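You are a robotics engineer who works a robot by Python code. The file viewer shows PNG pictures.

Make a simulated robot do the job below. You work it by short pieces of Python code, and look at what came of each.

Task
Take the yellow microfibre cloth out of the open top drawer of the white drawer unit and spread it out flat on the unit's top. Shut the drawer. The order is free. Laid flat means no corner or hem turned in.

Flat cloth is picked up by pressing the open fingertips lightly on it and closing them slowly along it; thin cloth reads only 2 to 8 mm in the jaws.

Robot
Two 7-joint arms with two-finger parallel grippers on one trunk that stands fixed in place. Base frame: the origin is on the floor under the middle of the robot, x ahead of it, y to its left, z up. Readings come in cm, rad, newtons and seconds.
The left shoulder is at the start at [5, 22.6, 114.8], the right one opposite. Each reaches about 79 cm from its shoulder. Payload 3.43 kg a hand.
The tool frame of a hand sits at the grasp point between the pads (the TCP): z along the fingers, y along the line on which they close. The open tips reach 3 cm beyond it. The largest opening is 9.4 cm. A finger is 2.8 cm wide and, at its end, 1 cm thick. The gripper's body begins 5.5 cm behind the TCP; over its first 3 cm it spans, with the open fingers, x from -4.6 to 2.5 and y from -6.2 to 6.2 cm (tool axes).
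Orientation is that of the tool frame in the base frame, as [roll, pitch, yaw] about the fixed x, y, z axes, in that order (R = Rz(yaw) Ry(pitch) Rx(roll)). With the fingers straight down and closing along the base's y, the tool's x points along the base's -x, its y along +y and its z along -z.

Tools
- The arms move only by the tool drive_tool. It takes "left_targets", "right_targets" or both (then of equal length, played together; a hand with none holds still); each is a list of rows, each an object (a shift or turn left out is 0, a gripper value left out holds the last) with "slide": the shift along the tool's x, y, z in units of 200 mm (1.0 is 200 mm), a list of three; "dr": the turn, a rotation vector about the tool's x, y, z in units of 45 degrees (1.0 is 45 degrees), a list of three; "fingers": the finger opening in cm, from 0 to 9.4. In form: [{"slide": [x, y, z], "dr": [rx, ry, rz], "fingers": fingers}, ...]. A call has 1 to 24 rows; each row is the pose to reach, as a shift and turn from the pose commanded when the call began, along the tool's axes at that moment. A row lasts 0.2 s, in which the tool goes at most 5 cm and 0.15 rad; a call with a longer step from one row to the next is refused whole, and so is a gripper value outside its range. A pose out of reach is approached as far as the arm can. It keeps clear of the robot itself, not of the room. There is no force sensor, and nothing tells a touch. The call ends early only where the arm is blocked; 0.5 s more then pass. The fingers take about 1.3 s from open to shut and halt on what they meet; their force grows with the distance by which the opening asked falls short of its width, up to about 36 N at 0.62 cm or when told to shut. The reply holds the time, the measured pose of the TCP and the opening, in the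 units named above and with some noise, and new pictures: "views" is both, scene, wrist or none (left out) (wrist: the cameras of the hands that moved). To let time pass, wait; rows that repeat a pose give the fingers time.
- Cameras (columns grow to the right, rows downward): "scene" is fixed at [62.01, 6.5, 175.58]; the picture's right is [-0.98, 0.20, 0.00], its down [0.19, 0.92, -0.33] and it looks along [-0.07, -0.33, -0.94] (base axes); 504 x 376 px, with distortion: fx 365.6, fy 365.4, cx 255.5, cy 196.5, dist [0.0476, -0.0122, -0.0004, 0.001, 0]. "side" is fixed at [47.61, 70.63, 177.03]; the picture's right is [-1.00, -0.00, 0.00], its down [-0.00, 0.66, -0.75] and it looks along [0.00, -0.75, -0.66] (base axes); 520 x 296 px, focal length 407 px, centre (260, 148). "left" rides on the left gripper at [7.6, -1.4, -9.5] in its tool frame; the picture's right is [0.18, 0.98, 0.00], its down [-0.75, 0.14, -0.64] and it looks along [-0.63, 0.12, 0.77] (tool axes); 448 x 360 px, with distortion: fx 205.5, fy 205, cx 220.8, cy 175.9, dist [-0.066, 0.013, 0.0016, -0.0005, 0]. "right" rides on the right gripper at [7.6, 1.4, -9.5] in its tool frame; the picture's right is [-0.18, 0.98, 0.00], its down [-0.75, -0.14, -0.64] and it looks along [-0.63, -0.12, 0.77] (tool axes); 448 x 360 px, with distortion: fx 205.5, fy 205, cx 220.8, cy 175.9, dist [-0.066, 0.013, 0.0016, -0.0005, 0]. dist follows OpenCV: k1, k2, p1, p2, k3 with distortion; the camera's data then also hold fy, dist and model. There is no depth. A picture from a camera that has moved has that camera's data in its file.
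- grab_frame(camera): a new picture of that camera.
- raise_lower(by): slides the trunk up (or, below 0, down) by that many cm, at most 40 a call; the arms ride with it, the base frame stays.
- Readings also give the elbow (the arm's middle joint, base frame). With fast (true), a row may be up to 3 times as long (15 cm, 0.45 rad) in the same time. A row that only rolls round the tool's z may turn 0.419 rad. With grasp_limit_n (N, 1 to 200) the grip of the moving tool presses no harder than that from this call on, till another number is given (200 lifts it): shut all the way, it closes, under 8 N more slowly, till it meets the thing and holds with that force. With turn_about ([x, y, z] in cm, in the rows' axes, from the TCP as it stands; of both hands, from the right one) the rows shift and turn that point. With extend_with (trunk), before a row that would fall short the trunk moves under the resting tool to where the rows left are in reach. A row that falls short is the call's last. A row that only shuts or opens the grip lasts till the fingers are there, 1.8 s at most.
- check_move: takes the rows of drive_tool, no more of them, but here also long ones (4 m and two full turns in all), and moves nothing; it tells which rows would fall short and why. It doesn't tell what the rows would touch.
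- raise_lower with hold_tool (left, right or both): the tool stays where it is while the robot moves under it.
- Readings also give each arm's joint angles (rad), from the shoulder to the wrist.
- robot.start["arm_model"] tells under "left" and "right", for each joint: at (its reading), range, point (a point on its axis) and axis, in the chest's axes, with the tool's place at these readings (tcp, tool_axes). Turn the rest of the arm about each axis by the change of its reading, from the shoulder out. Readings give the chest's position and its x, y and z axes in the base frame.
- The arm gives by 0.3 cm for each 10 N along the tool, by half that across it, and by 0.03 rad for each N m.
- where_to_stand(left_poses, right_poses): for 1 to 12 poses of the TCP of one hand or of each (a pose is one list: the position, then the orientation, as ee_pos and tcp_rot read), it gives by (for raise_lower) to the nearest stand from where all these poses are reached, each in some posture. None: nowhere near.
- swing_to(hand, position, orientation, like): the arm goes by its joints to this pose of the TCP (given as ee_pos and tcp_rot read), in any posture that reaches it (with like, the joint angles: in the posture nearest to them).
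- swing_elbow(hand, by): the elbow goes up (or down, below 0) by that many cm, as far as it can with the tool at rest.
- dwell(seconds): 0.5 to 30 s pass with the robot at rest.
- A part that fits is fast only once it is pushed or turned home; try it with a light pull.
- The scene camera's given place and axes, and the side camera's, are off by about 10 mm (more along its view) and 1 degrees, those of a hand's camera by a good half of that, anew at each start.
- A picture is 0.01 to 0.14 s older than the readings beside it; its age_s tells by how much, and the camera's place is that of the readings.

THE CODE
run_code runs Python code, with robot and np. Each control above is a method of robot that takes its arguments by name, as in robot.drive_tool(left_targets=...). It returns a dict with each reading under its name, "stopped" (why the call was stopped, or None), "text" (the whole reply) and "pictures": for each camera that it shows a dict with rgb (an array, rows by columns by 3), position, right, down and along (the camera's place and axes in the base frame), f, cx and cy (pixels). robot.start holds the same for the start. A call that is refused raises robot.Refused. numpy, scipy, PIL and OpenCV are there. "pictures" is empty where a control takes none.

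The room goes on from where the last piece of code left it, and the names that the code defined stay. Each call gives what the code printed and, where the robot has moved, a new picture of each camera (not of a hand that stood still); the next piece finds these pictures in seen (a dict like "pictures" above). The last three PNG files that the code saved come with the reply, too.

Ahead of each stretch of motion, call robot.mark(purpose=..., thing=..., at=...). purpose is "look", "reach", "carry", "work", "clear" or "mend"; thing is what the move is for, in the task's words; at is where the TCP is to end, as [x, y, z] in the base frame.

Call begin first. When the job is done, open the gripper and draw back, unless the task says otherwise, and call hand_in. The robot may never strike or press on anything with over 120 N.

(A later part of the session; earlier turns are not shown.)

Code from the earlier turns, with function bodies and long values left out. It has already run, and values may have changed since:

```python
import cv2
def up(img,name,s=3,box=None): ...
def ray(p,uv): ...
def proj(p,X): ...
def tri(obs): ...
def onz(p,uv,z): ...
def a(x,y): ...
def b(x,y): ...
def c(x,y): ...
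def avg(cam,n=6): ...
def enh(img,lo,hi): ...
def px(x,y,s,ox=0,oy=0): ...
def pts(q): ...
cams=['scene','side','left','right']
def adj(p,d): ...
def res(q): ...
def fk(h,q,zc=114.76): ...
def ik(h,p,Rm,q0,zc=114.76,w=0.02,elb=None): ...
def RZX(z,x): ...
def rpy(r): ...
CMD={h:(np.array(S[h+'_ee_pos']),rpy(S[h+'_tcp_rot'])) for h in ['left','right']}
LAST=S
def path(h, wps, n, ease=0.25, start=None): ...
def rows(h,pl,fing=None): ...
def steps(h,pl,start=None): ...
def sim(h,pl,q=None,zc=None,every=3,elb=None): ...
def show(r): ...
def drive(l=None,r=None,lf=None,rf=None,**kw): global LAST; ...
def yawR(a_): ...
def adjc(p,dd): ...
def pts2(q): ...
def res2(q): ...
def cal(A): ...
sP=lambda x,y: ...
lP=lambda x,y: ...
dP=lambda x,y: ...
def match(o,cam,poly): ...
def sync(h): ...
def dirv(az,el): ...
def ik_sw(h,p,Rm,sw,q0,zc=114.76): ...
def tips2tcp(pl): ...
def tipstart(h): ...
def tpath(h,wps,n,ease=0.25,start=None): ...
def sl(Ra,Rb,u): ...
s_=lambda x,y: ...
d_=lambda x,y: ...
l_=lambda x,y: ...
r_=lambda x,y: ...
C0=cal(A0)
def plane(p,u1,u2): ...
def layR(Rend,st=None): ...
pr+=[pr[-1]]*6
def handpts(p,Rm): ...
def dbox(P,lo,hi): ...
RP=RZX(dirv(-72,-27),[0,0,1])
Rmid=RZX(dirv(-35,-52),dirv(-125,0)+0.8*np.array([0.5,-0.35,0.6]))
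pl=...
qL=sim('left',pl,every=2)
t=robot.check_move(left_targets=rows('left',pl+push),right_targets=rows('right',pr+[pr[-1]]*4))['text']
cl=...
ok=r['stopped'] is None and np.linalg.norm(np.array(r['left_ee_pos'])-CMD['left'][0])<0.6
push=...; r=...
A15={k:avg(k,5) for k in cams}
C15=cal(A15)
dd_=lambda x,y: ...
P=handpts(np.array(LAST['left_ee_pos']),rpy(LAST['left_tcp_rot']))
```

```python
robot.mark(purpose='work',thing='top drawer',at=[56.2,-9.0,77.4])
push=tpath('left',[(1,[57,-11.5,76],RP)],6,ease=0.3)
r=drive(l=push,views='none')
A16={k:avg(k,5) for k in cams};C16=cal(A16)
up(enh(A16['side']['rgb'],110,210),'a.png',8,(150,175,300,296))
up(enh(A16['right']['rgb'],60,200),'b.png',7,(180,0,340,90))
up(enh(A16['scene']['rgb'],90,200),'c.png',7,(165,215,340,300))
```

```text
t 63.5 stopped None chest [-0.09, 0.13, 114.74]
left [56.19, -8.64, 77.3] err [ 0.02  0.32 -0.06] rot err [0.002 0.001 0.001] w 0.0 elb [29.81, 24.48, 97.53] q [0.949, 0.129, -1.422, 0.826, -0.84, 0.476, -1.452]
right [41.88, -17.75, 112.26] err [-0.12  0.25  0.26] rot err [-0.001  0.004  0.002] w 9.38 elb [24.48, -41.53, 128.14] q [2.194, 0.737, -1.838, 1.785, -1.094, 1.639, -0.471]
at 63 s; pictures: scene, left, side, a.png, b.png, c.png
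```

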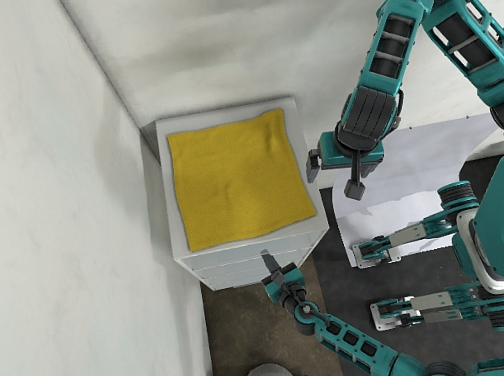

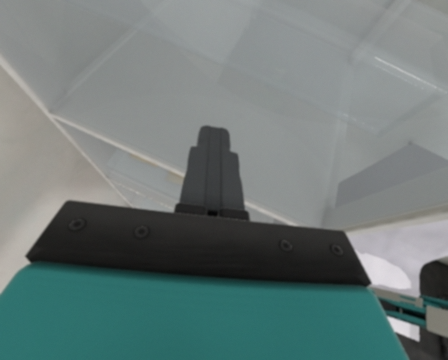

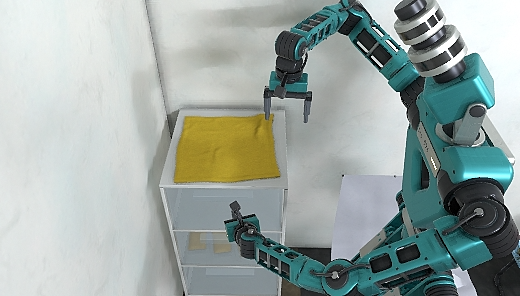

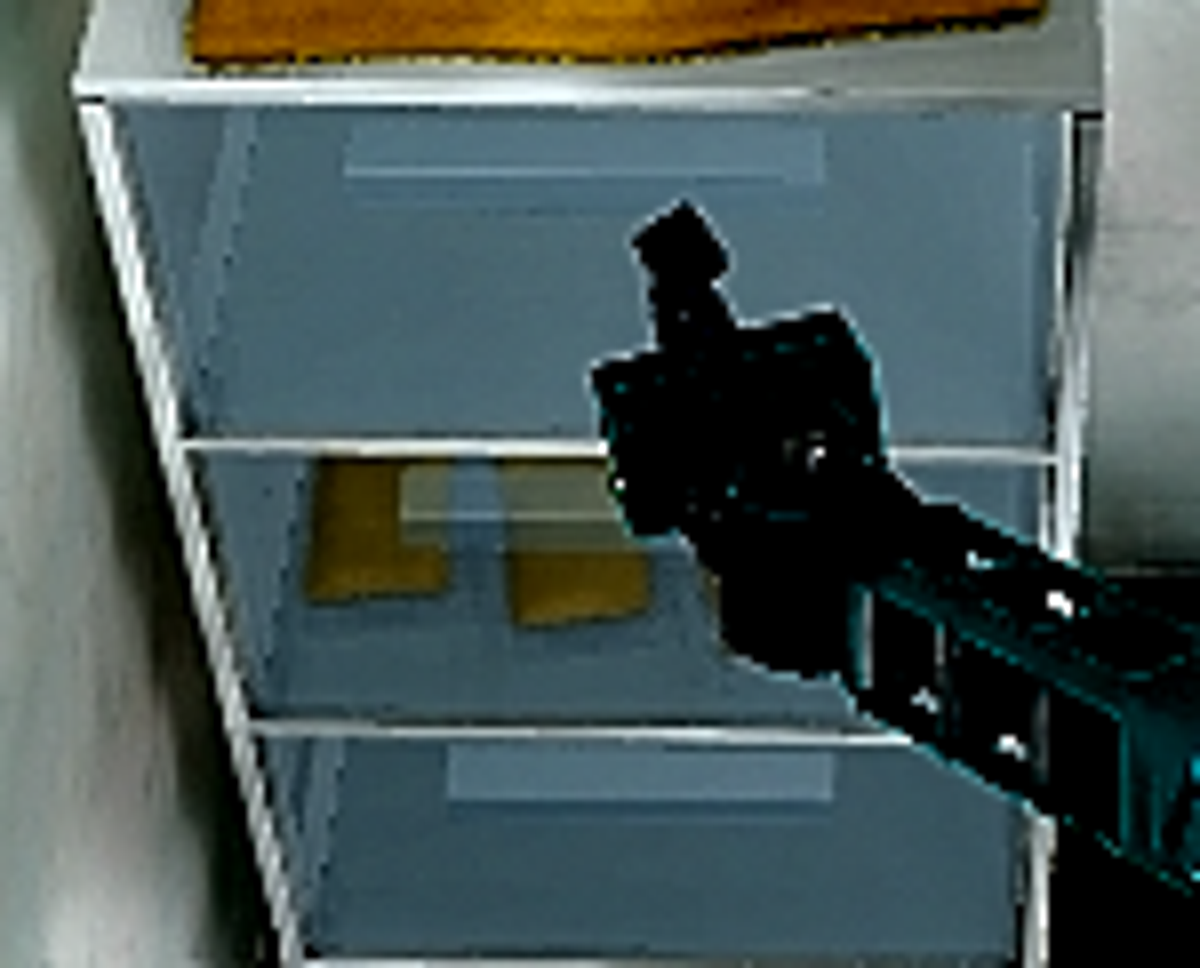

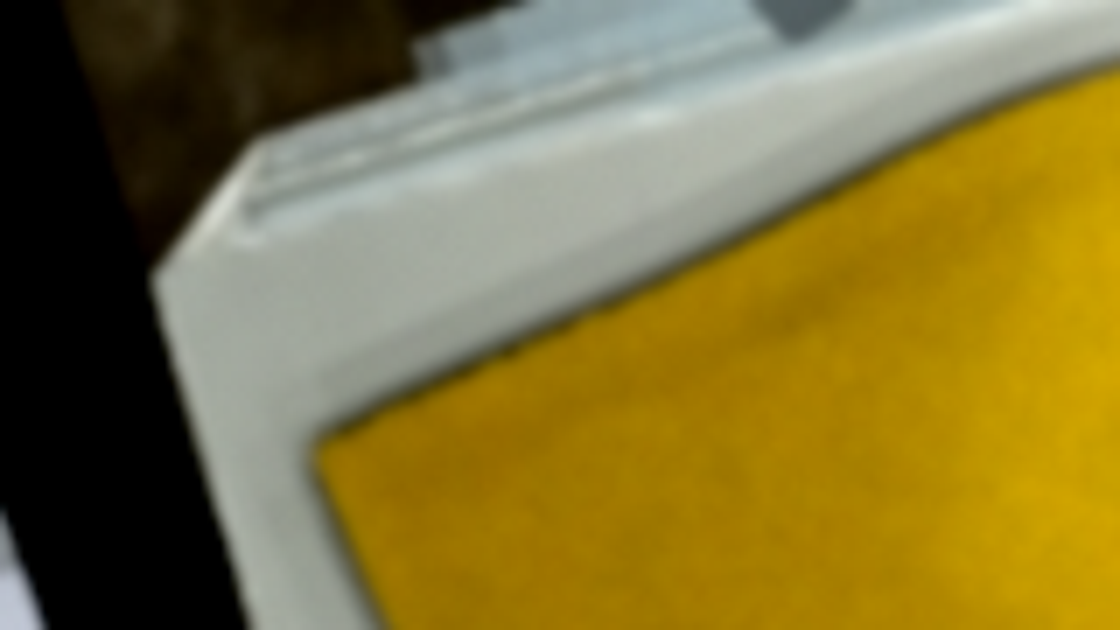

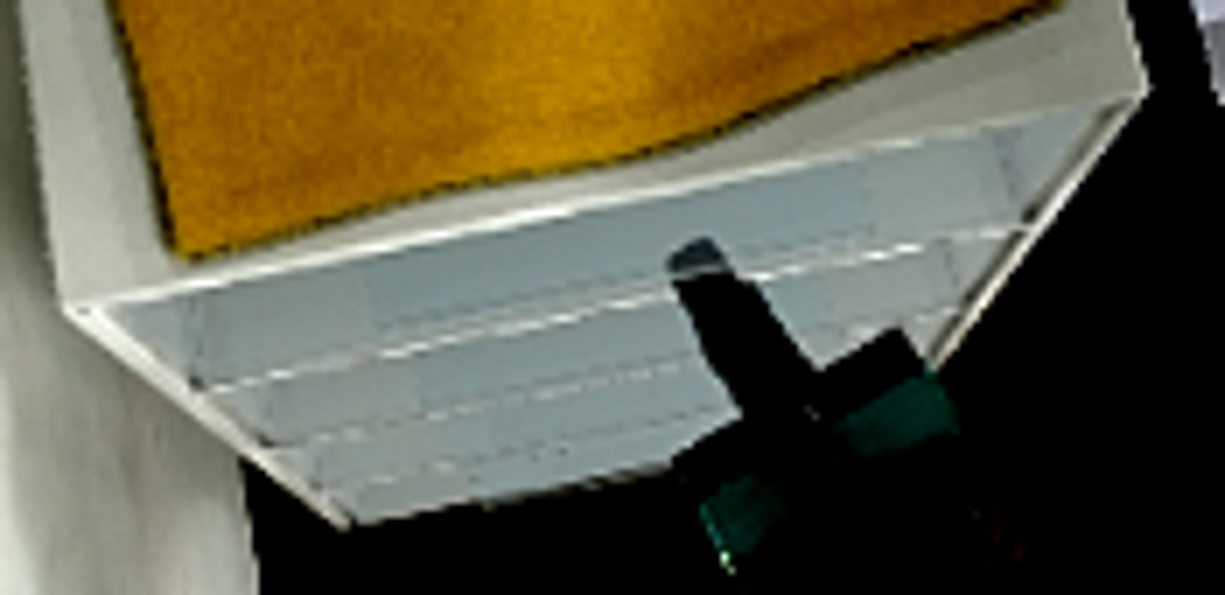

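```python
RPc=RZX(dirv(-62,-35),[0,0,1])
pl=tpath('left',[(0.4,[56,-2,77.5],RP),(1,[51,10,88],RPc)],11,ease=0.3)
print(steps('left',pl));sim('left',pl,every=4)
t=robot.check_move(left_targets=rows('left',pl))['text'];print(t)
if t.startswith('every row'):
    robot.mark(purpose='clear',thing='top drawer',at=pl[-1][0].tolist())
    r=drive(l=pl,lf=[0,0,0]+[9.4]*8,views='none')
A17={k:avg(k,6) for k in cams};C17=cal(A17)
def topview(p,z=88.1,s=20):
    xs=np.arange(38,82,1/s);ys=np.arange(-53,-9,1/s)
    X,Y=np.meshgrid(xs[::-1],ys)
    uv=proj(p,np.c_[X.ravel(),Y.ravel(),np.full(X.size,z)]).reshape(*X.shape,2).astype(np.float32)
    return cv2.remap(p['rgb'].astype(np.float32),uv[...,0],uv[...,1],cv2.INTER_CUBIC),X,Y
T1,X,Y=topview(C17['scene']);T2,_,_=topview(C17['side'])
for T in (T1,T2):
    m=(T[...,0]-T[...,2])>60
    print('area',m.sum()/400,'x',X[m].min().round(1),X[m].max().round(1),'y',Y[m].min().round(1),Y[m].max().round(1))
# the cloth's area as it lay in the drawer (side view, whole outline)
xs=np.arange(38,82,.05);ys=np.arange(-33,11,.05);X0,Y0=np.meshgrid(xs[::-1],ys)
uv=proj(C0['side'],np.c_[X0.ravel(),Y0.ravel(),np.full(X0.size,66.8)]).reshape(*X0.shape,2).astype(np.float32)
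T0=cv2.remap(C0['side']['rgb'].astype(np.float32),uv[...,0],uv[...,1],cv2.INTER_CUBIC)
thr=np.where(uv[...,1]>243.5,10,50)
print('area at start',((T0[...,0]-T0[...,2])>thr).sum()/400)
up(np.clip(np.hstack([T1,T2]),0,255),'a.png',1)
up(A17['right']['rgb'],'b.png',4,(190,0,448,230))
up(A17['left']['rgb'],'c.png',3,(0,0,448,260))
```

```text
(np.float64(3.33), 0.043)
3 [55.4 -1.  78.4] q [ 0.94  0.38 -1.41  1.07 -0.83  0.5  -1.44] e0.00 elb [29. 32. 98.] wr [50. 15. 87.]
7 [52.3  8.4 84.6] q [ 1.2   0.77 -1.7   1.56 -0.95  0.31 -1.02] e0.00 elb [ 27.  42. 106.] wr [46. 23. 95.]
10 [49.8 12.2 89.7] q [ 1.52  0.93 -1.97  1.8  -1.09  0.24 -0.71] e0.00 elb [ 25.  46. 113.] wr [ 43.  26. 101.]
every row is in reach
t 66.2 stopped None chest [-0.11, 0.04, 114.91]
left [49.85, 12.2, 89.68] err [ 0.    0.03 -0.04] rot err [-0.     0.001  0.004] w 9.36 elb [24.65, 45.5, 113.75] q [1.548, 0.918, -2.018, 1.798, -1.009, 0.218, -0.773]
right [41.86, -17.83, 112.06] err [-0.14  0.17  0.06] rot err [0.001 0.003 0.002] w 9.38 elb [24.73, -41.38, 128.37] q [2.19, 0.738, -1.84, 1.789, -1.098, 1.634, -0.469]
area 1003.1375 x 43.1 77.0 y -47.3 -12.7
area 1005.7925 x 43.2 76.8 y -47.5 -13.0
area at start 1010.4075
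at 66 s; pictures: scene, left, side, a.png, b.png, c.png
```

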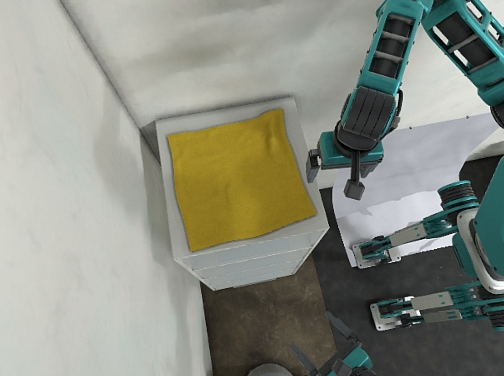

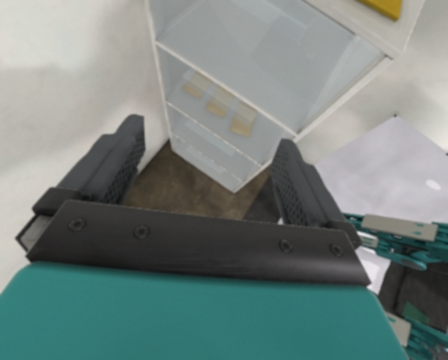

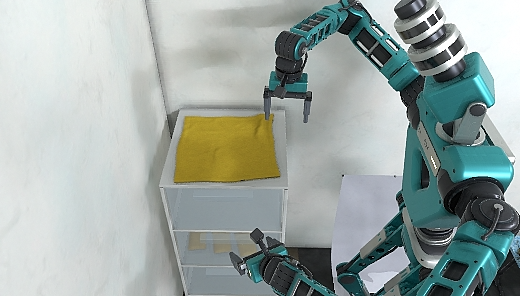

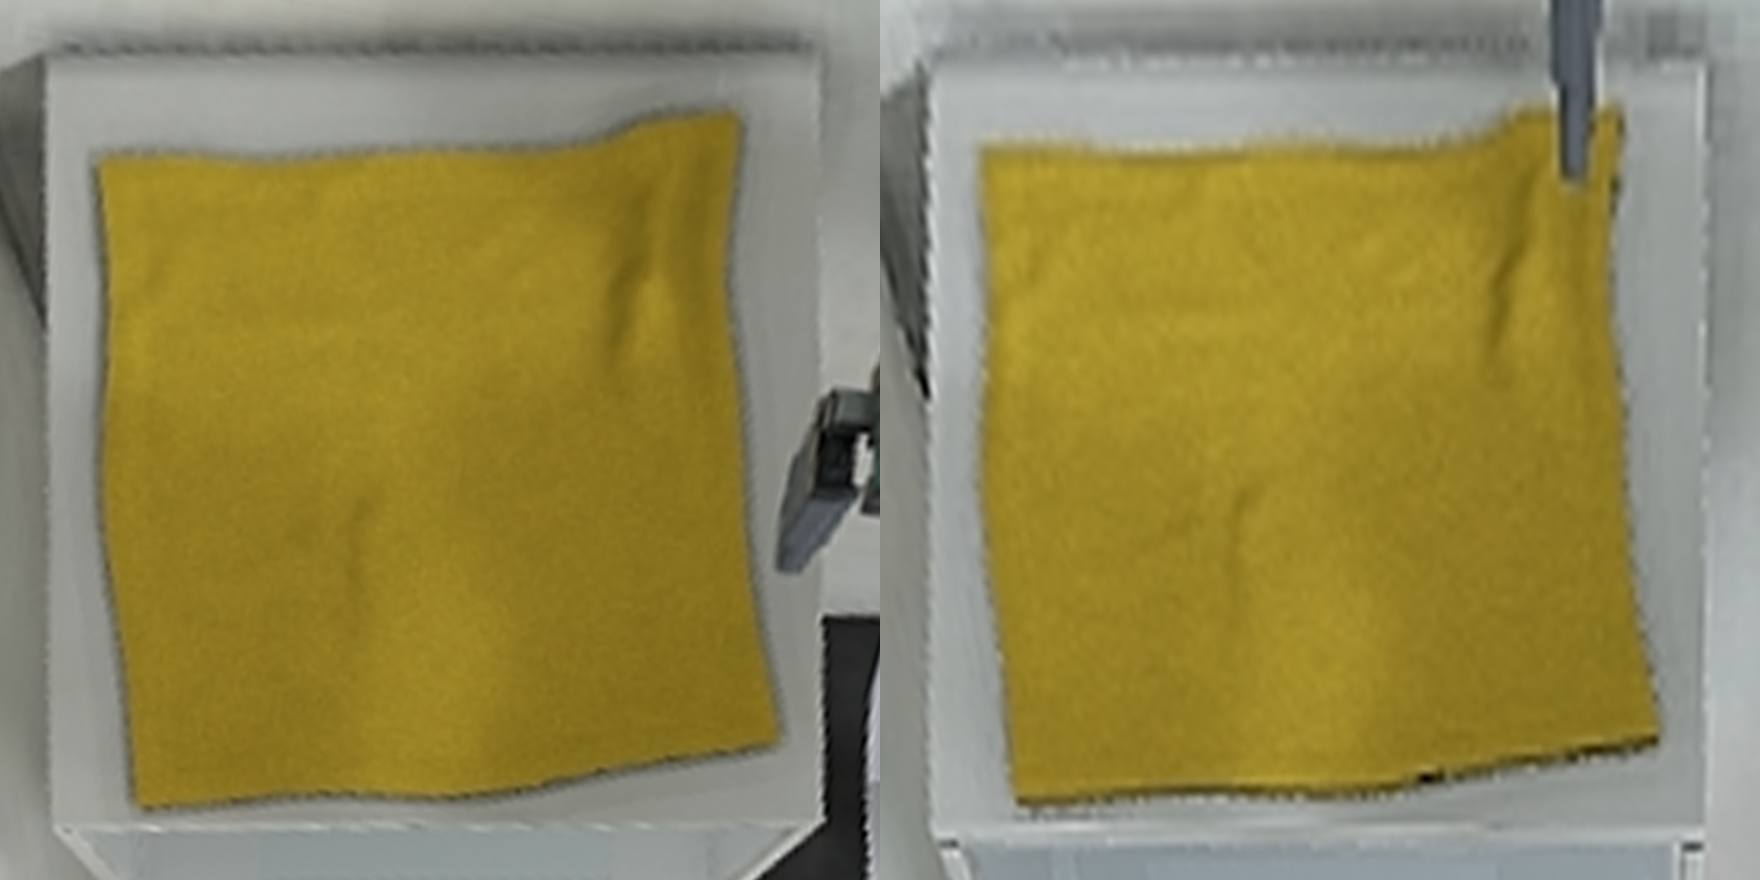

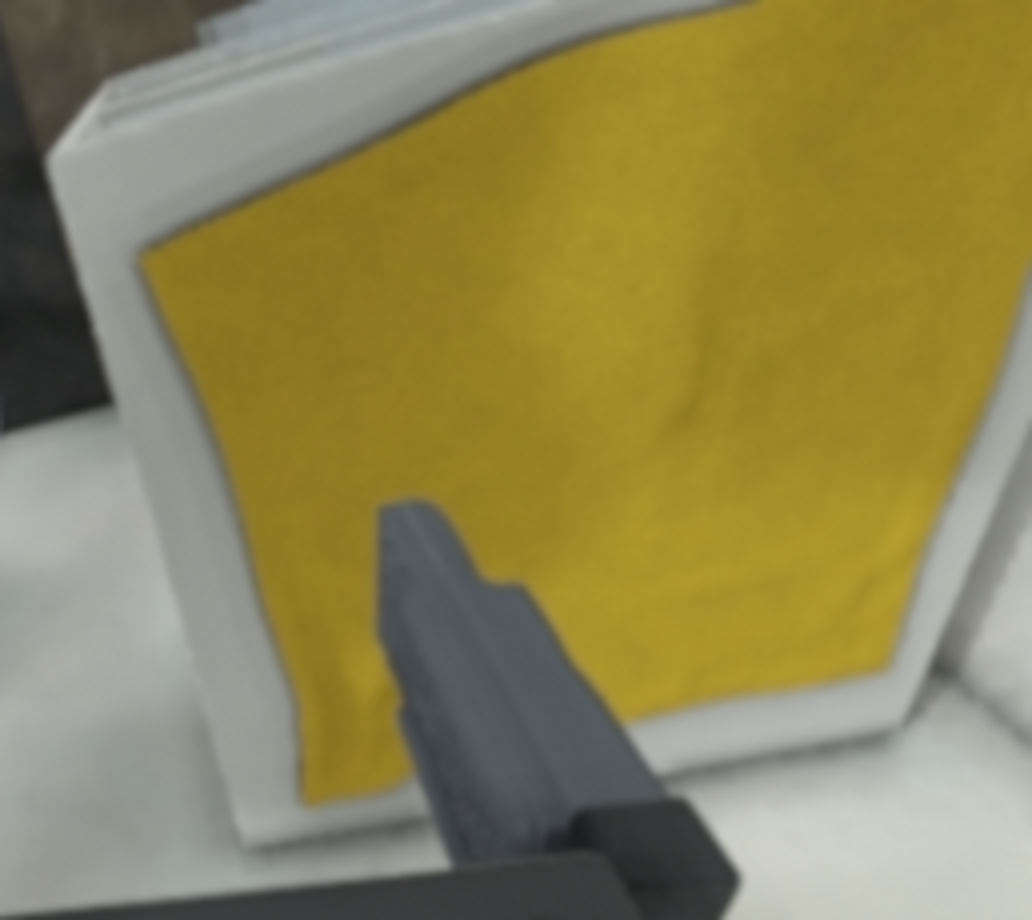

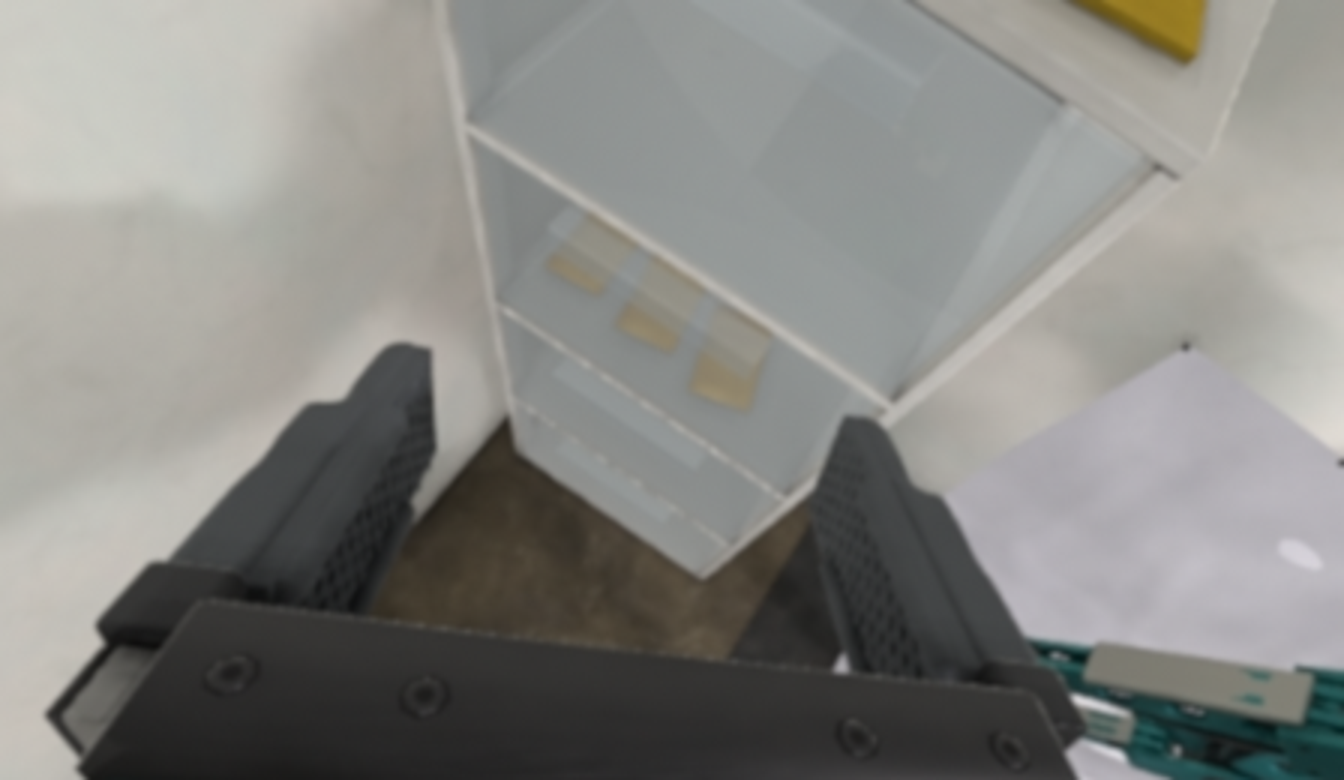

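Request:
hand_in()

```text
Handed in.
```

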